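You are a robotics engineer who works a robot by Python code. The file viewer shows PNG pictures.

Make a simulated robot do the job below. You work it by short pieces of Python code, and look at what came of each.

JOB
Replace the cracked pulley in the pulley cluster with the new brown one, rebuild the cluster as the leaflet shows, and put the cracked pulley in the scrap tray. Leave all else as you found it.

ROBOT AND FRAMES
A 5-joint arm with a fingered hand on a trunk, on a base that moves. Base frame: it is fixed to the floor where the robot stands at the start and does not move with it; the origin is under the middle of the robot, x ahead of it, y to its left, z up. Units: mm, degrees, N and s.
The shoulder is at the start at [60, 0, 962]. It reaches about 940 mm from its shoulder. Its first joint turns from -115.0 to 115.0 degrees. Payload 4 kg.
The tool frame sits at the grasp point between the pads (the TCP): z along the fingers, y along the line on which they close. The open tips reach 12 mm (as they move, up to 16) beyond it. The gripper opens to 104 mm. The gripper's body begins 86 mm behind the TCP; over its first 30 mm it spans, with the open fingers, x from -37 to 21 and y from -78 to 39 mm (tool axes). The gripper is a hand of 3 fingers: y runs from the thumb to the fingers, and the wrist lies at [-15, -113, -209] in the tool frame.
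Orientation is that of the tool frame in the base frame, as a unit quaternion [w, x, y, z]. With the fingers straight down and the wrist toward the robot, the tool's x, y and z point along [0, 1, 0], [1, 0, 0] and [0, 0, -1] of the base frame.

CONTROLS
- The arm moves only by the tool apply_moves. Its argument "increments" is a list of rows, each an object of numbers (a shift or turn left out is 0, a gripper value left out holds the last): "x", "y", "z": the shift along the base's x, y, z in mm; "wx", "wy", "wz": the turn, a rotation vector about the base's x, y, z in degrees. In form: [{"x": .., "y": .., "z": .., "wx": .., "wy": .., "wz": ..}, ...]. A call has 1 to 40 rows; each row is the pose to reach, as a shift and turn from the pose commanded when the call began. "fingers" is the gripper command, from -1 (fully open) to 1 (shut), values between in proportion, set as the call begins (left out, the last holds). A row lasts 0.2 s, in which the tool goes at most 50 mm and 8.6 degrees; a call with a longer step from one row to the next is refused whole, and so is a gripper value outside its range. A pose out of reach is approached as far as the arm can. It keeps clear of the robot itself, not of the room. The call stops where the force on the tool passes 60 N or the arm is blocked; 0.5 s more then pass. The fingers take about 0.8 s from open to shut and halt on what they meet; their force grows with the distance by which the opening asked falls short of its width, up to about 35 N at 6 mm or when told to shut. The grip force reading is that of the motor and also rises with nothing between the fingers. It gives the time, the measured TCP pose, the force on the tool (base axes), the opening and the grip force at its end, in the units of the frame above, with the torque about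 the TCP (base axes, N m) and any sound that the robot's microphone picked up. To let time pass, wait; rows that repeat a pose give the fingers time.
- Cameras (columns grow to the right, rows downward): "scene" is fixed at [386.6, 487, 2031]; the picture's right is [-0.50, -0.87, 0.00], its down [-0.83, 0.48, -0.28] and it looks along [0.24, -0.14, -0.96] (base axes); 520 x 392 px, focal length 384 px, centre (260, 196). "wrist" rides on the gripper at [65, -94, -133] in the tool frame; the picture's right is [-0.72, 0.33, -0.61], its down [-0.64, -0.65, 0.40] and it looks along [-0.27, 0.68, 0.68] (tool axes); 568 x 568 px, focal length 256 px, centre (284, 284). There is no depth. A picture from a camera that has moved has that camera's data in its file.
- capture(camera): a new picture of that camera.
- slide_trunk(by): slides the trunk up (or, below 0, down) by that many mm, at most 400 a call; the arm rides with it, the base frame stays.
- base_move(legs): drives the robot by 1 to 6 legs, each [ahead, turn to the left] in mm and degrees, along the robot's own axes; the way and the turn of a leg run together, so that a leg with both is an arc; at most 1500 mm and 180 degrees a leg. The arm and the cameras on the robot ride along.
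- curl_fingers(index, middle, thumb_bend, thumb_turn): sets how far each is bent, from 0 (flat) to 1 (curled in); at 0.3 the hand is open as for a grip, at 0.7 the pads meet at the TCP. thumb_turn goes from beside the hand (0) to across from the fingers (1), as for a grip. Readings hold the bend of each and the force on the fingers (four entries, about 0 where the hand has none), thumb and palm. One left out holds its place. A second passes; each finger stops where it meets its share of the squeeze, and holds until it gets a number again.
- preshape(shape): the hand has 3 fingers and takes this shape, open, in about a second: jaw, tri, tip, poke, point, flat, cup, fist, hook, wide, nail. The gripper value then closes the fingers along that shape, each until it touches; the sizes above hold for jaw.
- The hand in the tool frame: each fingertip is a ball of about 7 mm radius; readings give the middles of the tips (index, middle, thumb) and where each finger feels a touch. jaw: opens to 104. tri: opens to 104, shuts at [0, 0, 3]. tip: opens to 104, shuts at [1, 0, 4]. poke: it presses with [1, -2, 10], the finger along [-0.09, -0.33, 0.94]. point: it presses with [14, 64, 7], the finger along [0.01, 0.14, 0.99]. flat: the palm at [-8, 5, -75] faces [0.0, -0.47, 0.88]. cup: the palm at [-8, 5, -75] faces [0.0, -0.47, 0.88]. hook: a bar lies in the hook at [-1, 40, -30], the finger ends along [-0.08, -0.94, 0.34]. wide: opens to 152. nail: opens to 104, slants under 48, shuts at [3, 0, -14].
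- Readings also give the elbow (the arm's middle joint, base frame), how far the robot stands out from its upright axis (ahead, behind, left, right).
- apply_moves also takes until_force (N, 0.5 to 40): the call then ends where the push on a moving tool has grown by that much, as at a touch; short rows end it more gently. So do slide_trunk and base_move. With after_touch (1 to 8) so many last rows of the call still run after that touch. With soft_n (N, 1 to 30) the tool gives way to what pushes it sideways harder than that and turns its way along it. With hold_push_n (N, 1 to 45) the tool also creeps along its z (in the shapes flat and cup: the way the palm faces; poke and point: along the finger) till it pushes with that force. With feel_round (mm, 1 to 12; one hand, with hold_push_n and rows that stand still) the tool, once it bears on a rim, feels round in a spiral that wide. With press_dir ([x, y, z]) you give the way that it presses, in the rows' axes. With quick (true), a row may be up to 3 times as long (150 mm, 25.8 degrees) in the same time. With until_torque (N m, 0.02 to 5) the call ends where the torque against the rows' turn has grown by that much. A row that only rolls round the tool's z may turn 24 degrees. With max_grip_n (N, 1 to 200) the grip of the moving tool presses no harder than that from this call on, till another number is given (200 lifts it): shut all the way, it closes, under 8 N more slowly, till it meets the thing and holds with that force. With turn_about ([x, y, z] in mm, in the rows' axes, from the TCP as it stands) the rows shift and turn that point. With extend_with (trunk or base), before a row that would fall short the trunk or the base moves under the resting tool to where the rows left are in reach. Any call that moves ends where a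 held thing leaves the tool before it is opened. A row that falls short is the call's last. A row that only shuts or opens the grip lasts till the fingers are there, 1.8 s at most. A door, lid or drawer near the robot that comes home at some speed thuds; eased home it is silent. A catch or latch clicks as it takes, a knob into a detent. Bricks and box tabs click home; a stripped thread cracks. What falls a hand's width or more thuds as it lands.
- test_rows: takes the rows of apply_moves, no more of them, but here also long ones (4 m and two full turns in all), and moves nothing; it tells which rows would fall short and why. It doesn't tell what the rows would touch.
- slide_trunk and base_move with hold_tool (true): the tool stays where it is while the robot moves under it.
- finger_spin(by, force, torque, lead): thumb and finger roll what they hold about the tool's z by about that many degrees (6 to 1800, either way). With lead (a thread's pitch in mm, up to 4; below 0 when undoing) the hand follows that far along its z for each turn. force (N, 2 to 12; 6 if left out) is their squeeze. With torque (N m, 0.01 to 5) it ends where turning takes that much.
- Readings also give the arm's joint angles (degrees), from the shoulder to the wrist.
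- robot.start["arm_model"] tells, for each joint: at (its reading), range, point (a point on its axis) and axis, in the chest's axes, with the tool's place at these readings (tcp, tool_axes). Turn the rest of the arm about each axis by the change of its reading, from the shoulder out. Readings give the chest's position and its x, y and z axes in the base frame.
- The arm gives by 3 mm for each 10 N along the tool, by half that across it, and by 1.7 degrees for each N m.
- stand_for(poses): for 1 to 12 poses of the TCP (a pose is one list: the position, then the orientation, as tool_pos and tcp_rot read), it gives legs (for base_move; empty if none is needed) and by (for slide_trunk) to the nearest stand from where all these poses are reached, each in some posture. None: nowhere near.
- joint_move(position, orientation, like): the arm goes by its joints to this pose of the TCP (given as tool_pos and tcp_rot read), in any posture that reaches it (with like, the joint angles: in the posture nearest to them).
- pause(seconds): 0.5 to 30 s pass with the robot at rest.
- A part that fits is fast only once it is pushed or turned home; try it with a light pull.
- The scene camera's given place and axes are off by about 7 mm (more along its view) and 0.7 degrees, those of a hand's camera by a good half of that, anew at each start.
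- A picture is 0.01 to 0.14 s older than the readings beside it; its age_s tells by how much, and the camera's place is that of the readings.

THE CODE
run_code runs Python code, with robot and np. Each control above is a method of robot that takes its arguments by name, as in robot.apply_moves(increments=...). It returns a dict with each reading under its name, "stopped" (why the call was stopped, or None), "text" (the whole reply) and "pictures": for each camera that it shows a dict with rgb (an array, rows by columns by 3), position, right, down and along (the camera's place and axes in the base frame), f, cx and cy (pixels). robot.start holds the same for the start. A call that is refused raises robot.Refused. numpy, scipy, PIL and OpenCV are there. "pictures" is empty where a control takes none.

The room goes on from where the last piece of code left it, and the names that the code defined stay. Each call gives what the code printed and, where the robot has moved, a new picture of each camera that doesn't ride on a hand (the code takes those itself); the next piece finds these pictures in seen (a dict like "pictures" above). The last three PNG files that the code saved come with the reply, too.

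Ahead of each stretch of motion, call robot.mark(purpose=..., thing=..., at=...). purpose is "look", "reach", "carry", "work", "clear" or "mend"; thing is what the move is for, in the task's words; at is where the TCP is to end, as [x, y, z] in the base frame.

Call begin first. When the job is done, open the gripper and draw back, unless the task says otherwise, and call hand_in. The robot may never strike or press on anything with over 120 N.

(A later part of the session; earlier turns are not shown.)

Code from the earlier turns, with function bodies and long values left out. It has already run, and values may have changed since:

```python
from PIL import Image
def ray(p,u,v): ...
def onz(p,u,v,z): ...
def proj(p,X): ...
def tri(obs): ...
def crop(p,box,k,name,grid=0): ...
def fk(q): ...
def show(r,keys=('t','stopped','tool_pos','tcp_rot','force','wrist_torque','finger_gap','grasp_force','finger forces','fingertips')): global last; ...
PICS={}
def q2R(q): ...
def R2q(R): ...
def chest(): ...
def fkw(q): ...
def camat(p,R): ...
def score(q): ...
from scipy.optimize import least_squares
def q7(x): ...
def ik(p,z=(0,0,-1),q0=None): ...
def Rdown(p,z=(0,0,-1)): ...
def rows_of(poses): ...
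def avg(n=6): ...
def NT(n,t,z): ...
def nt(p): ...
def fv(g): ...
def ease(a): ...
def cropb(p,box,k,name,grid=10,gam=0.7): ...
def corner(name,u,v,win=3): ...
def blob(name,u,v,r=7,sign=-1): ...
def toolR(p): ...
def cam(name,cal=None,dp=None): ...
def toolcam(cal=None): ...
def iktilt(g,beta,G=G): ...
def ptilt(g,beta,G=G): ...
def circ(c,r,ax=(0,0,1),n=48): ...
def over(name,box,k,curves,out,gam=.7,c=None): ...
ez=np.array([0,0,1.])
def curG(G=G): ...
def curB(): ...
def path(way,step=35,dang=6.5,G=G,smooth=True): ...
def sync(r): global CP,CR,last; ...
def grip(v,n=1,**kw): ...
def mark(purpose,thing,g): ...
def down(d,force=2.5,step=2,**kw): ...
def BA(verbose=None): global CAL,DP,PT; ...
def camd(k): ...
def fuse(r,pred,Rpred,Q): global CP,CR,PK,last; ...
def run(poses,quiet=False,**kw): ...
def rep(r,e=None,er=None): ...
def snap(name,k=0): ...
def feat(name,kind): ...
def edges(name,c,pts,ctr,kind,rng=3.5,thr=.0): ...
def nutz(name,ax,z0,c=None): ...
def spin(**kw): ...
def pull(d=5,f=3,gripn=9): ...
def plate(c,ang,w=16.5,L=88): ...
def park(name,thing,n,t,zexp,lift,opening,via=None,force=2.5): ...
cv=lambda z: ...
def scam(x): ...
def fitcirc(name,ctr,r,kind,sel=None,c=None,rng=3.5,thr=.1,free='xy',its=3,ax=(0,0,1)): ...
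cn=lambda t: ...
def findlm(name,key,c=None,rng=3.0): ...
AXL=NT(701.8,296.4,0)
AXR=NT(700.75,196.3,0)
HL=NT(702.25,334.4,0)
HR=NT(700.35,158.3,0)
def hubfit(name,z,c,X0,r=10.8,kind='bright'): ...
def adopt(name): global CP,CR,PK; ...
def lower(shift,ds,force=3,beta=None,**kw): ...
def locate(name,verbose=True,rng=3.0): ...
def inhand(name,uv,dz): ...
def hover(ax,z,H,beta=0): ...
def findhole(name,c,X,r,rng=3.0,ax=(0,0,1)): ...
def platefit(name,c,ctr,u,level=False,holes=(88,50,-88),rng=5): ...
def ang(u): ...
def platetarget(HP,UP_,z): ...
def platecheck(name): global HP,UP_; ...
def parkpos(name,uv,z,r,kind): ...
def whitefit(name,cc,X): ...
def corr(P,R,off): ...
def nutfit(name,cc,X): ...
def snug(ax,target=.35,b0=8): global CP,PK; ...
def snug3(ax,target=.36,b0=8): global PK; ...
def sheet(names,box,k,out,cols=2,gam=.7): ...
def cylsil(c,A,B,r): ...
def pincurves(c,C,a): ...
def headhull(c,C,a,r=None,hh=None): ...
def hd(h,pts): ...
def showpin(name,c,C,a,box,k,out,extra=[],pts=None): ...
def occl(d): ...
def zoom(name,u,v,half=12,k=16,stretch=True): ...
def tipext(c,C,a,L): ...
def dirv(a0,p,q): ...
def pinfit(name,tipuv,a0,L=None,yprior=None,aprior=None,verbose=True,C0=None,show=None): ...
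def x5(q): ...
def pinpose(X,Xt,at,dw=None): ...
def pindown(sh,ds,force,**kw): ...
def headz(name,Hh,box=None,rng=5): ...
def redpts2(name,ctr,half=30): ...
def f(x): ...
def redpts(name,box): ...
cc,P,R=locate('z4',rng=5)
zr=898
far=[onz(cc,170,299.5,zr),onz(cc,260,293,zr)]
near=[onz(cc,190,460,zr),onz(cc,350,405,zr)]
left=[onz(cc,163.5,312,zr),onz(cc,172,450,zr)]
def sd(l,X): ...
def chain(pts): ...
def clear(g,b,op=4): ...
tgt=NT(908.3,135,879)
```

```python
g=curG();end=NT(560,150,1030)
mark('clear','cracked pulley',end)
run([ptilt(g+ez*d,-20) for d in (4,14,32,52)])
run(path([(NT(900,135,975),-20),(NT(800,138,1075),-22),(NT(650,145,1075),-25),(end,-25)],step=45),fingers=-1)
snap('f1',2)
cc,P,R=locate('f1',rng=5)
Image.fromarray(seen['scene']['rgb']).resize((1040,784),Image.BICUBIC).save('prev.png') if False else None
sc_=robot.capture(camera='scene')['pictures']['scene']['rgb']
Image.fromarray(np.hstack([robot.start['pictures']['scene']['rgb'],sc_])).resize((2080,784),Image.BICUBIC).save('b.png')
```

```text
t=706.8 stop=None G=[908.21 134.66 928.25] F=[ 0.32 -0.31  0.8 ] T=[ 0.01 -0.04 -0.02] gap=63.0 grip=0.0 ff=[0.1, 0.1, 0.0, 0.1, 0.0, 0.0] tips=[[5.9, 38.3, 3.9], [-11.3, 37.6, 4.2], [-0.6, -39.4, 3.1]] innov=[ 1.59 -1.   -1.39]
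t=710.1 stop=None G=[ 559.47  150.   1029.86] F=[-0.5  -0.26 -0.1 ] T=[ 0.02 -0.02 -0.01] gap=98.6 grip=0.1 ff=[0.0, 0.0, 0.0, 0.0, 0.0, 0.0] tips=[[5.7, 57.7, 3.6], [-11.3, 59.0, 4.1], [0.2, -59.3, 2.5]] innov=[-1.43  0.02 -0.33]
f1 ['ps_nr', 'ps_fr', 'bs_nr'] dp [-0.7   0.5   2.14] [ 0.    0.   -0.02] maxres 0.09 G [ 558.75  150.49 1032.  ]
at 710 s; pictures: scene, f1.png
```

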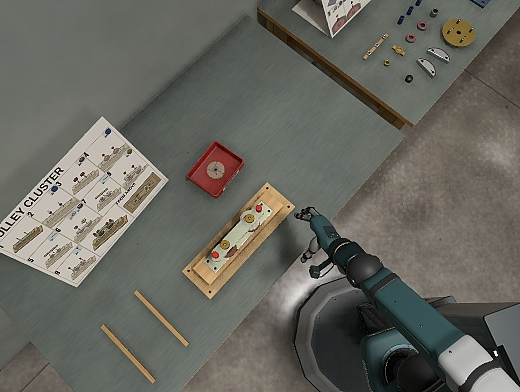

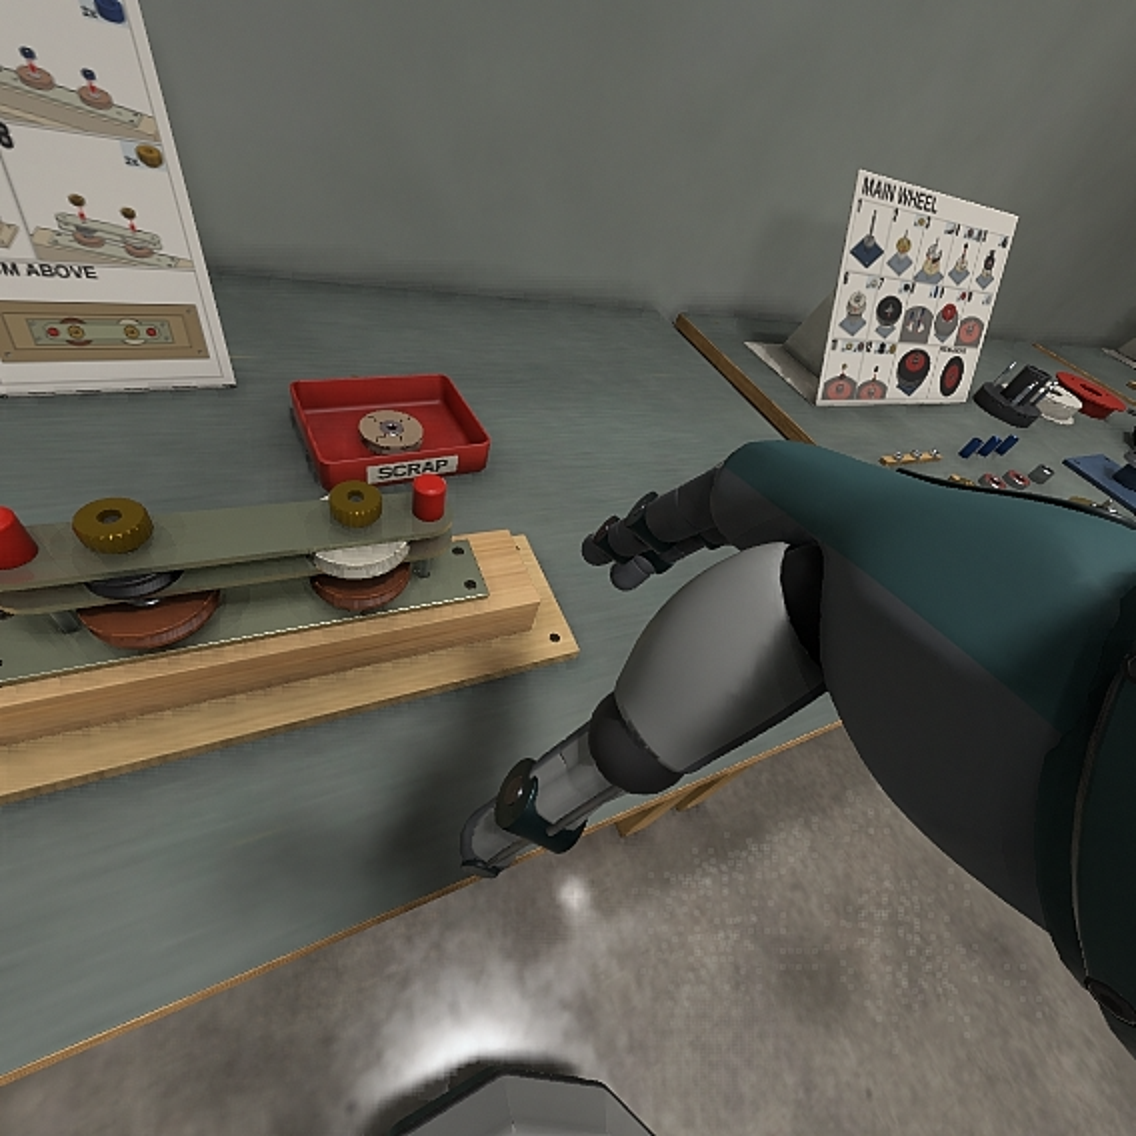

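```python
s0_=robot.start['pictures']['scene']['rgb']
im=np.hstack([s0_[100:392,0:360],sc_[100:392,0:360]])
Image.fromarray(im).resize((1440,584),Image.BICUBIC).save('cmp.png')
cv_=[circ(H_+ez*z,8.7) for H_ in(HL,HR) for z in(972.2,992)]+[circ(A_+ez*988,12.4) for A_ in(AXL,AXR)]+[circ(H_+ez*915.7,3.4) for H_ in(HL,HR)]
over('f1',(0,225,260,335),5,cv_,'ov.png',c=cc)
cropb(PICS['f1'],(140,225,260,320),10,'cr.png')
def hz(name,Hh,c_):
    allp=redpts2(name,proj(c_,Hh+ez*983),14);x=np.array([0,0,983,8.7,10.9])
    for th in(-2,-1,-.7):
        d=hd(headhull(c_,Hh+x[:3],-ez,x[3],x[4]),allp);pts=allp[abs(d)<-th]
        x=least_squares(lambda x:np.r_[hd(headhull(c_,Hh+x[:3],-ez,x[3],x[4]),pts)/.3*.25,x[:2]/.25,(x[3]-8.7)/.15,(x[4]-10.9)/.3],x).x
    return np.round(x,2)
print(hz('f1',HR,cc))
```

```text
[  0.01   0.04 983.78   8.64  10.87]
at 710 s; pictures: cmp.png, ov.png, cr.png
```

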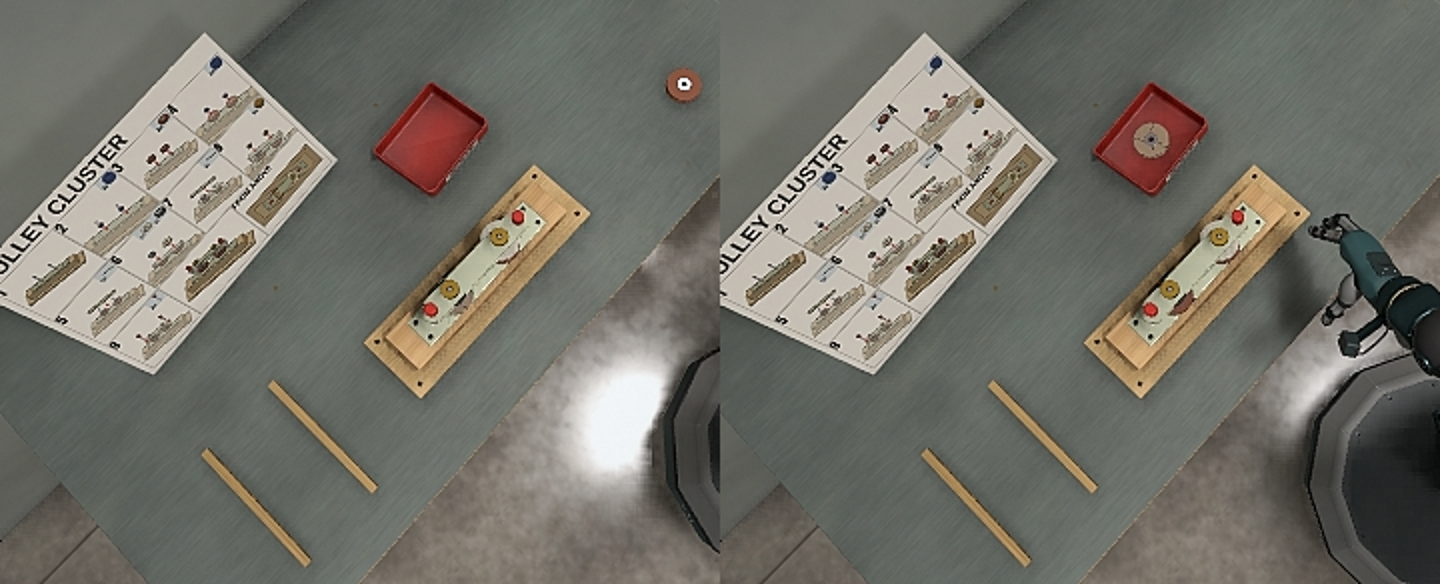

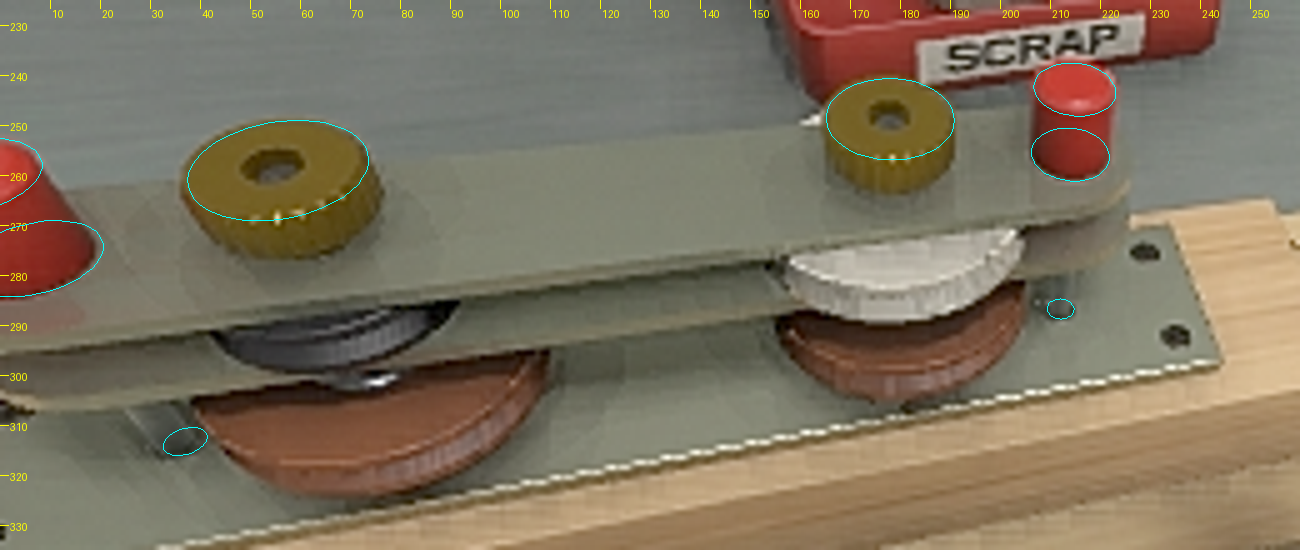

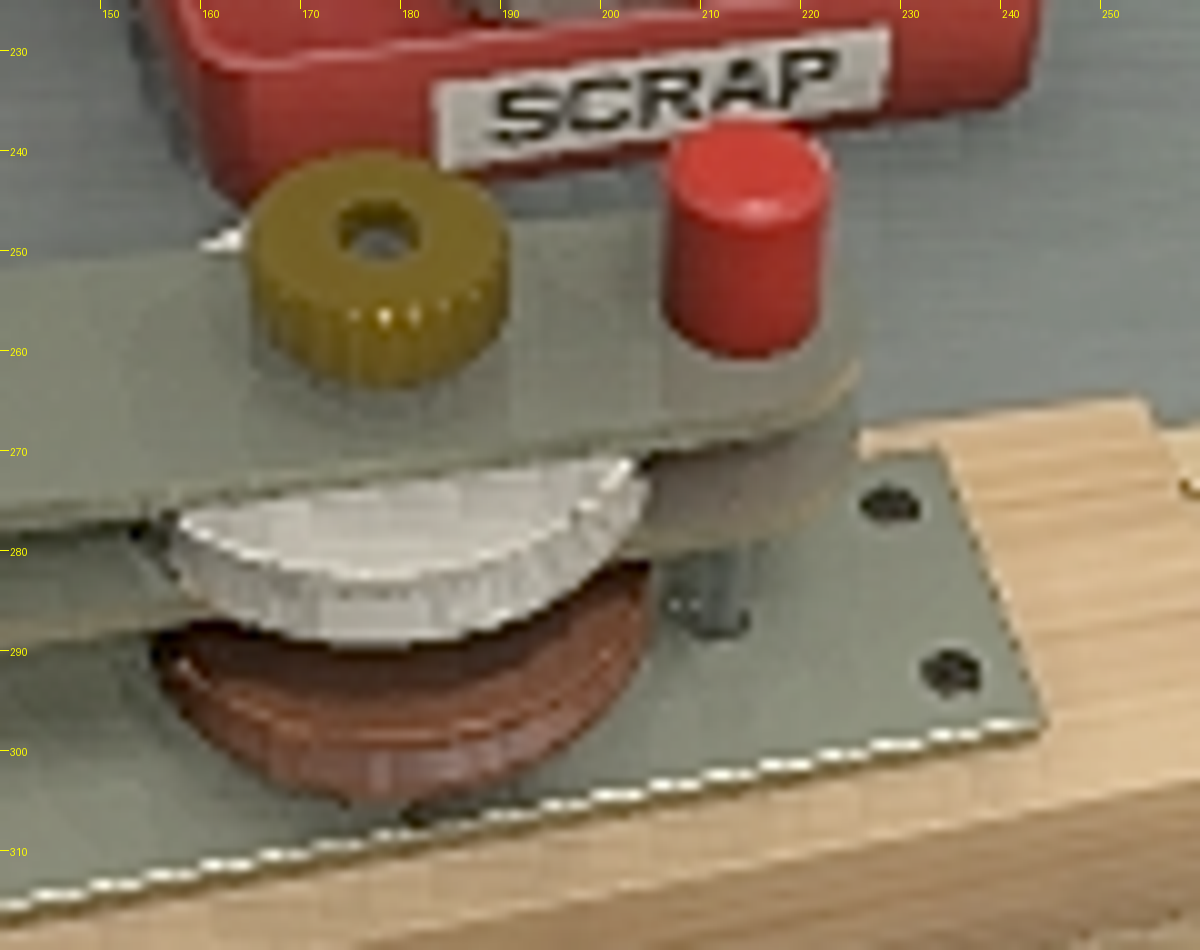

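```python
for k in('w1','w2','w3','w4','w5','w9','w12','w13','w14','p19','q4','q5','q9','f1'):
    c_=locate(k,rng=5,verbose=False)[0]
    out=[]
    for nm,H_ in(('L',HL),('R',HR)):
        u=proj(c_,H_+ez*983)
        if 18<u[0]<550 and 18<u[1]<550 and (H_+ez*983-c_['position'])@c_['along']>30:
            try:
                d=np.linalg.norm(H_+ez*983-c_['position']);half=int(256*17/((H_+ez*983-c_['position'])@c_['along'])*1.3)+2
                allp=redpts2(k,u,half);x=np.array([0,0,983,8.7,10.9])
                for th in(2,1,.7):
                    dd=hd(headhull(c_,H_+x[:3],-ez,x[3],x[4]),allp);pts=allp[abs(dd)<th]
                    x=least_squares(lambda x:np.r_[hd(headhull(c_,H_+x[:3],-ez,x[3],x[4]),pts)/.3*.25,x[:2]/.25,(x[3]-8.7)/.15,(x[4]-10.9)/.3],x).x
                out.append((nm,round(x[2],2),round(x[4],2),f'{len(pts)}/{len(allp)}'))
            except Exception as e: out.append((nm,'-'))
    print(k,[tuple(map(str,o_)) for o_ in out])
```

```text
w1 [('L', '983.08', '11.0', '106/270')]
w2 []
w3 [('L', '983.12', '10.94', '145/145'), ('R', '983.23', '10.66', '115/273')]
w4 [('L', '982.42', '11.89', '165/214')]
w5 [('L', '982.64', '11.48', '159/393')]
w9 [('L', '983.0', '10.9', '0/171')]
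w12 [('L', '983.0', '10.9', '0/188')]
w13 [('R', '983.37', '10.77', '127/168')]
w14 [('R', '983.41', '10.8', '146/197')]
p19 [('L', '982.82', '10.83', '108/341')]
q4 [('L', '982.72', '10.72', '200/394'), ('R', '983.0', '10.9', '0/70')]
q5 [('L', '982.62', '10.72', '249/441'), ('R', '983.0', '10.9', '0/80')]
q9 [('R', '983.59', '10.83', '138/306')]
f1 [('R', '983.7', '10.91', '127/209')]
at 710 s; pictures: none, as the robot has not moved
```

Request:
hand_in()

```text
Handed in.
```

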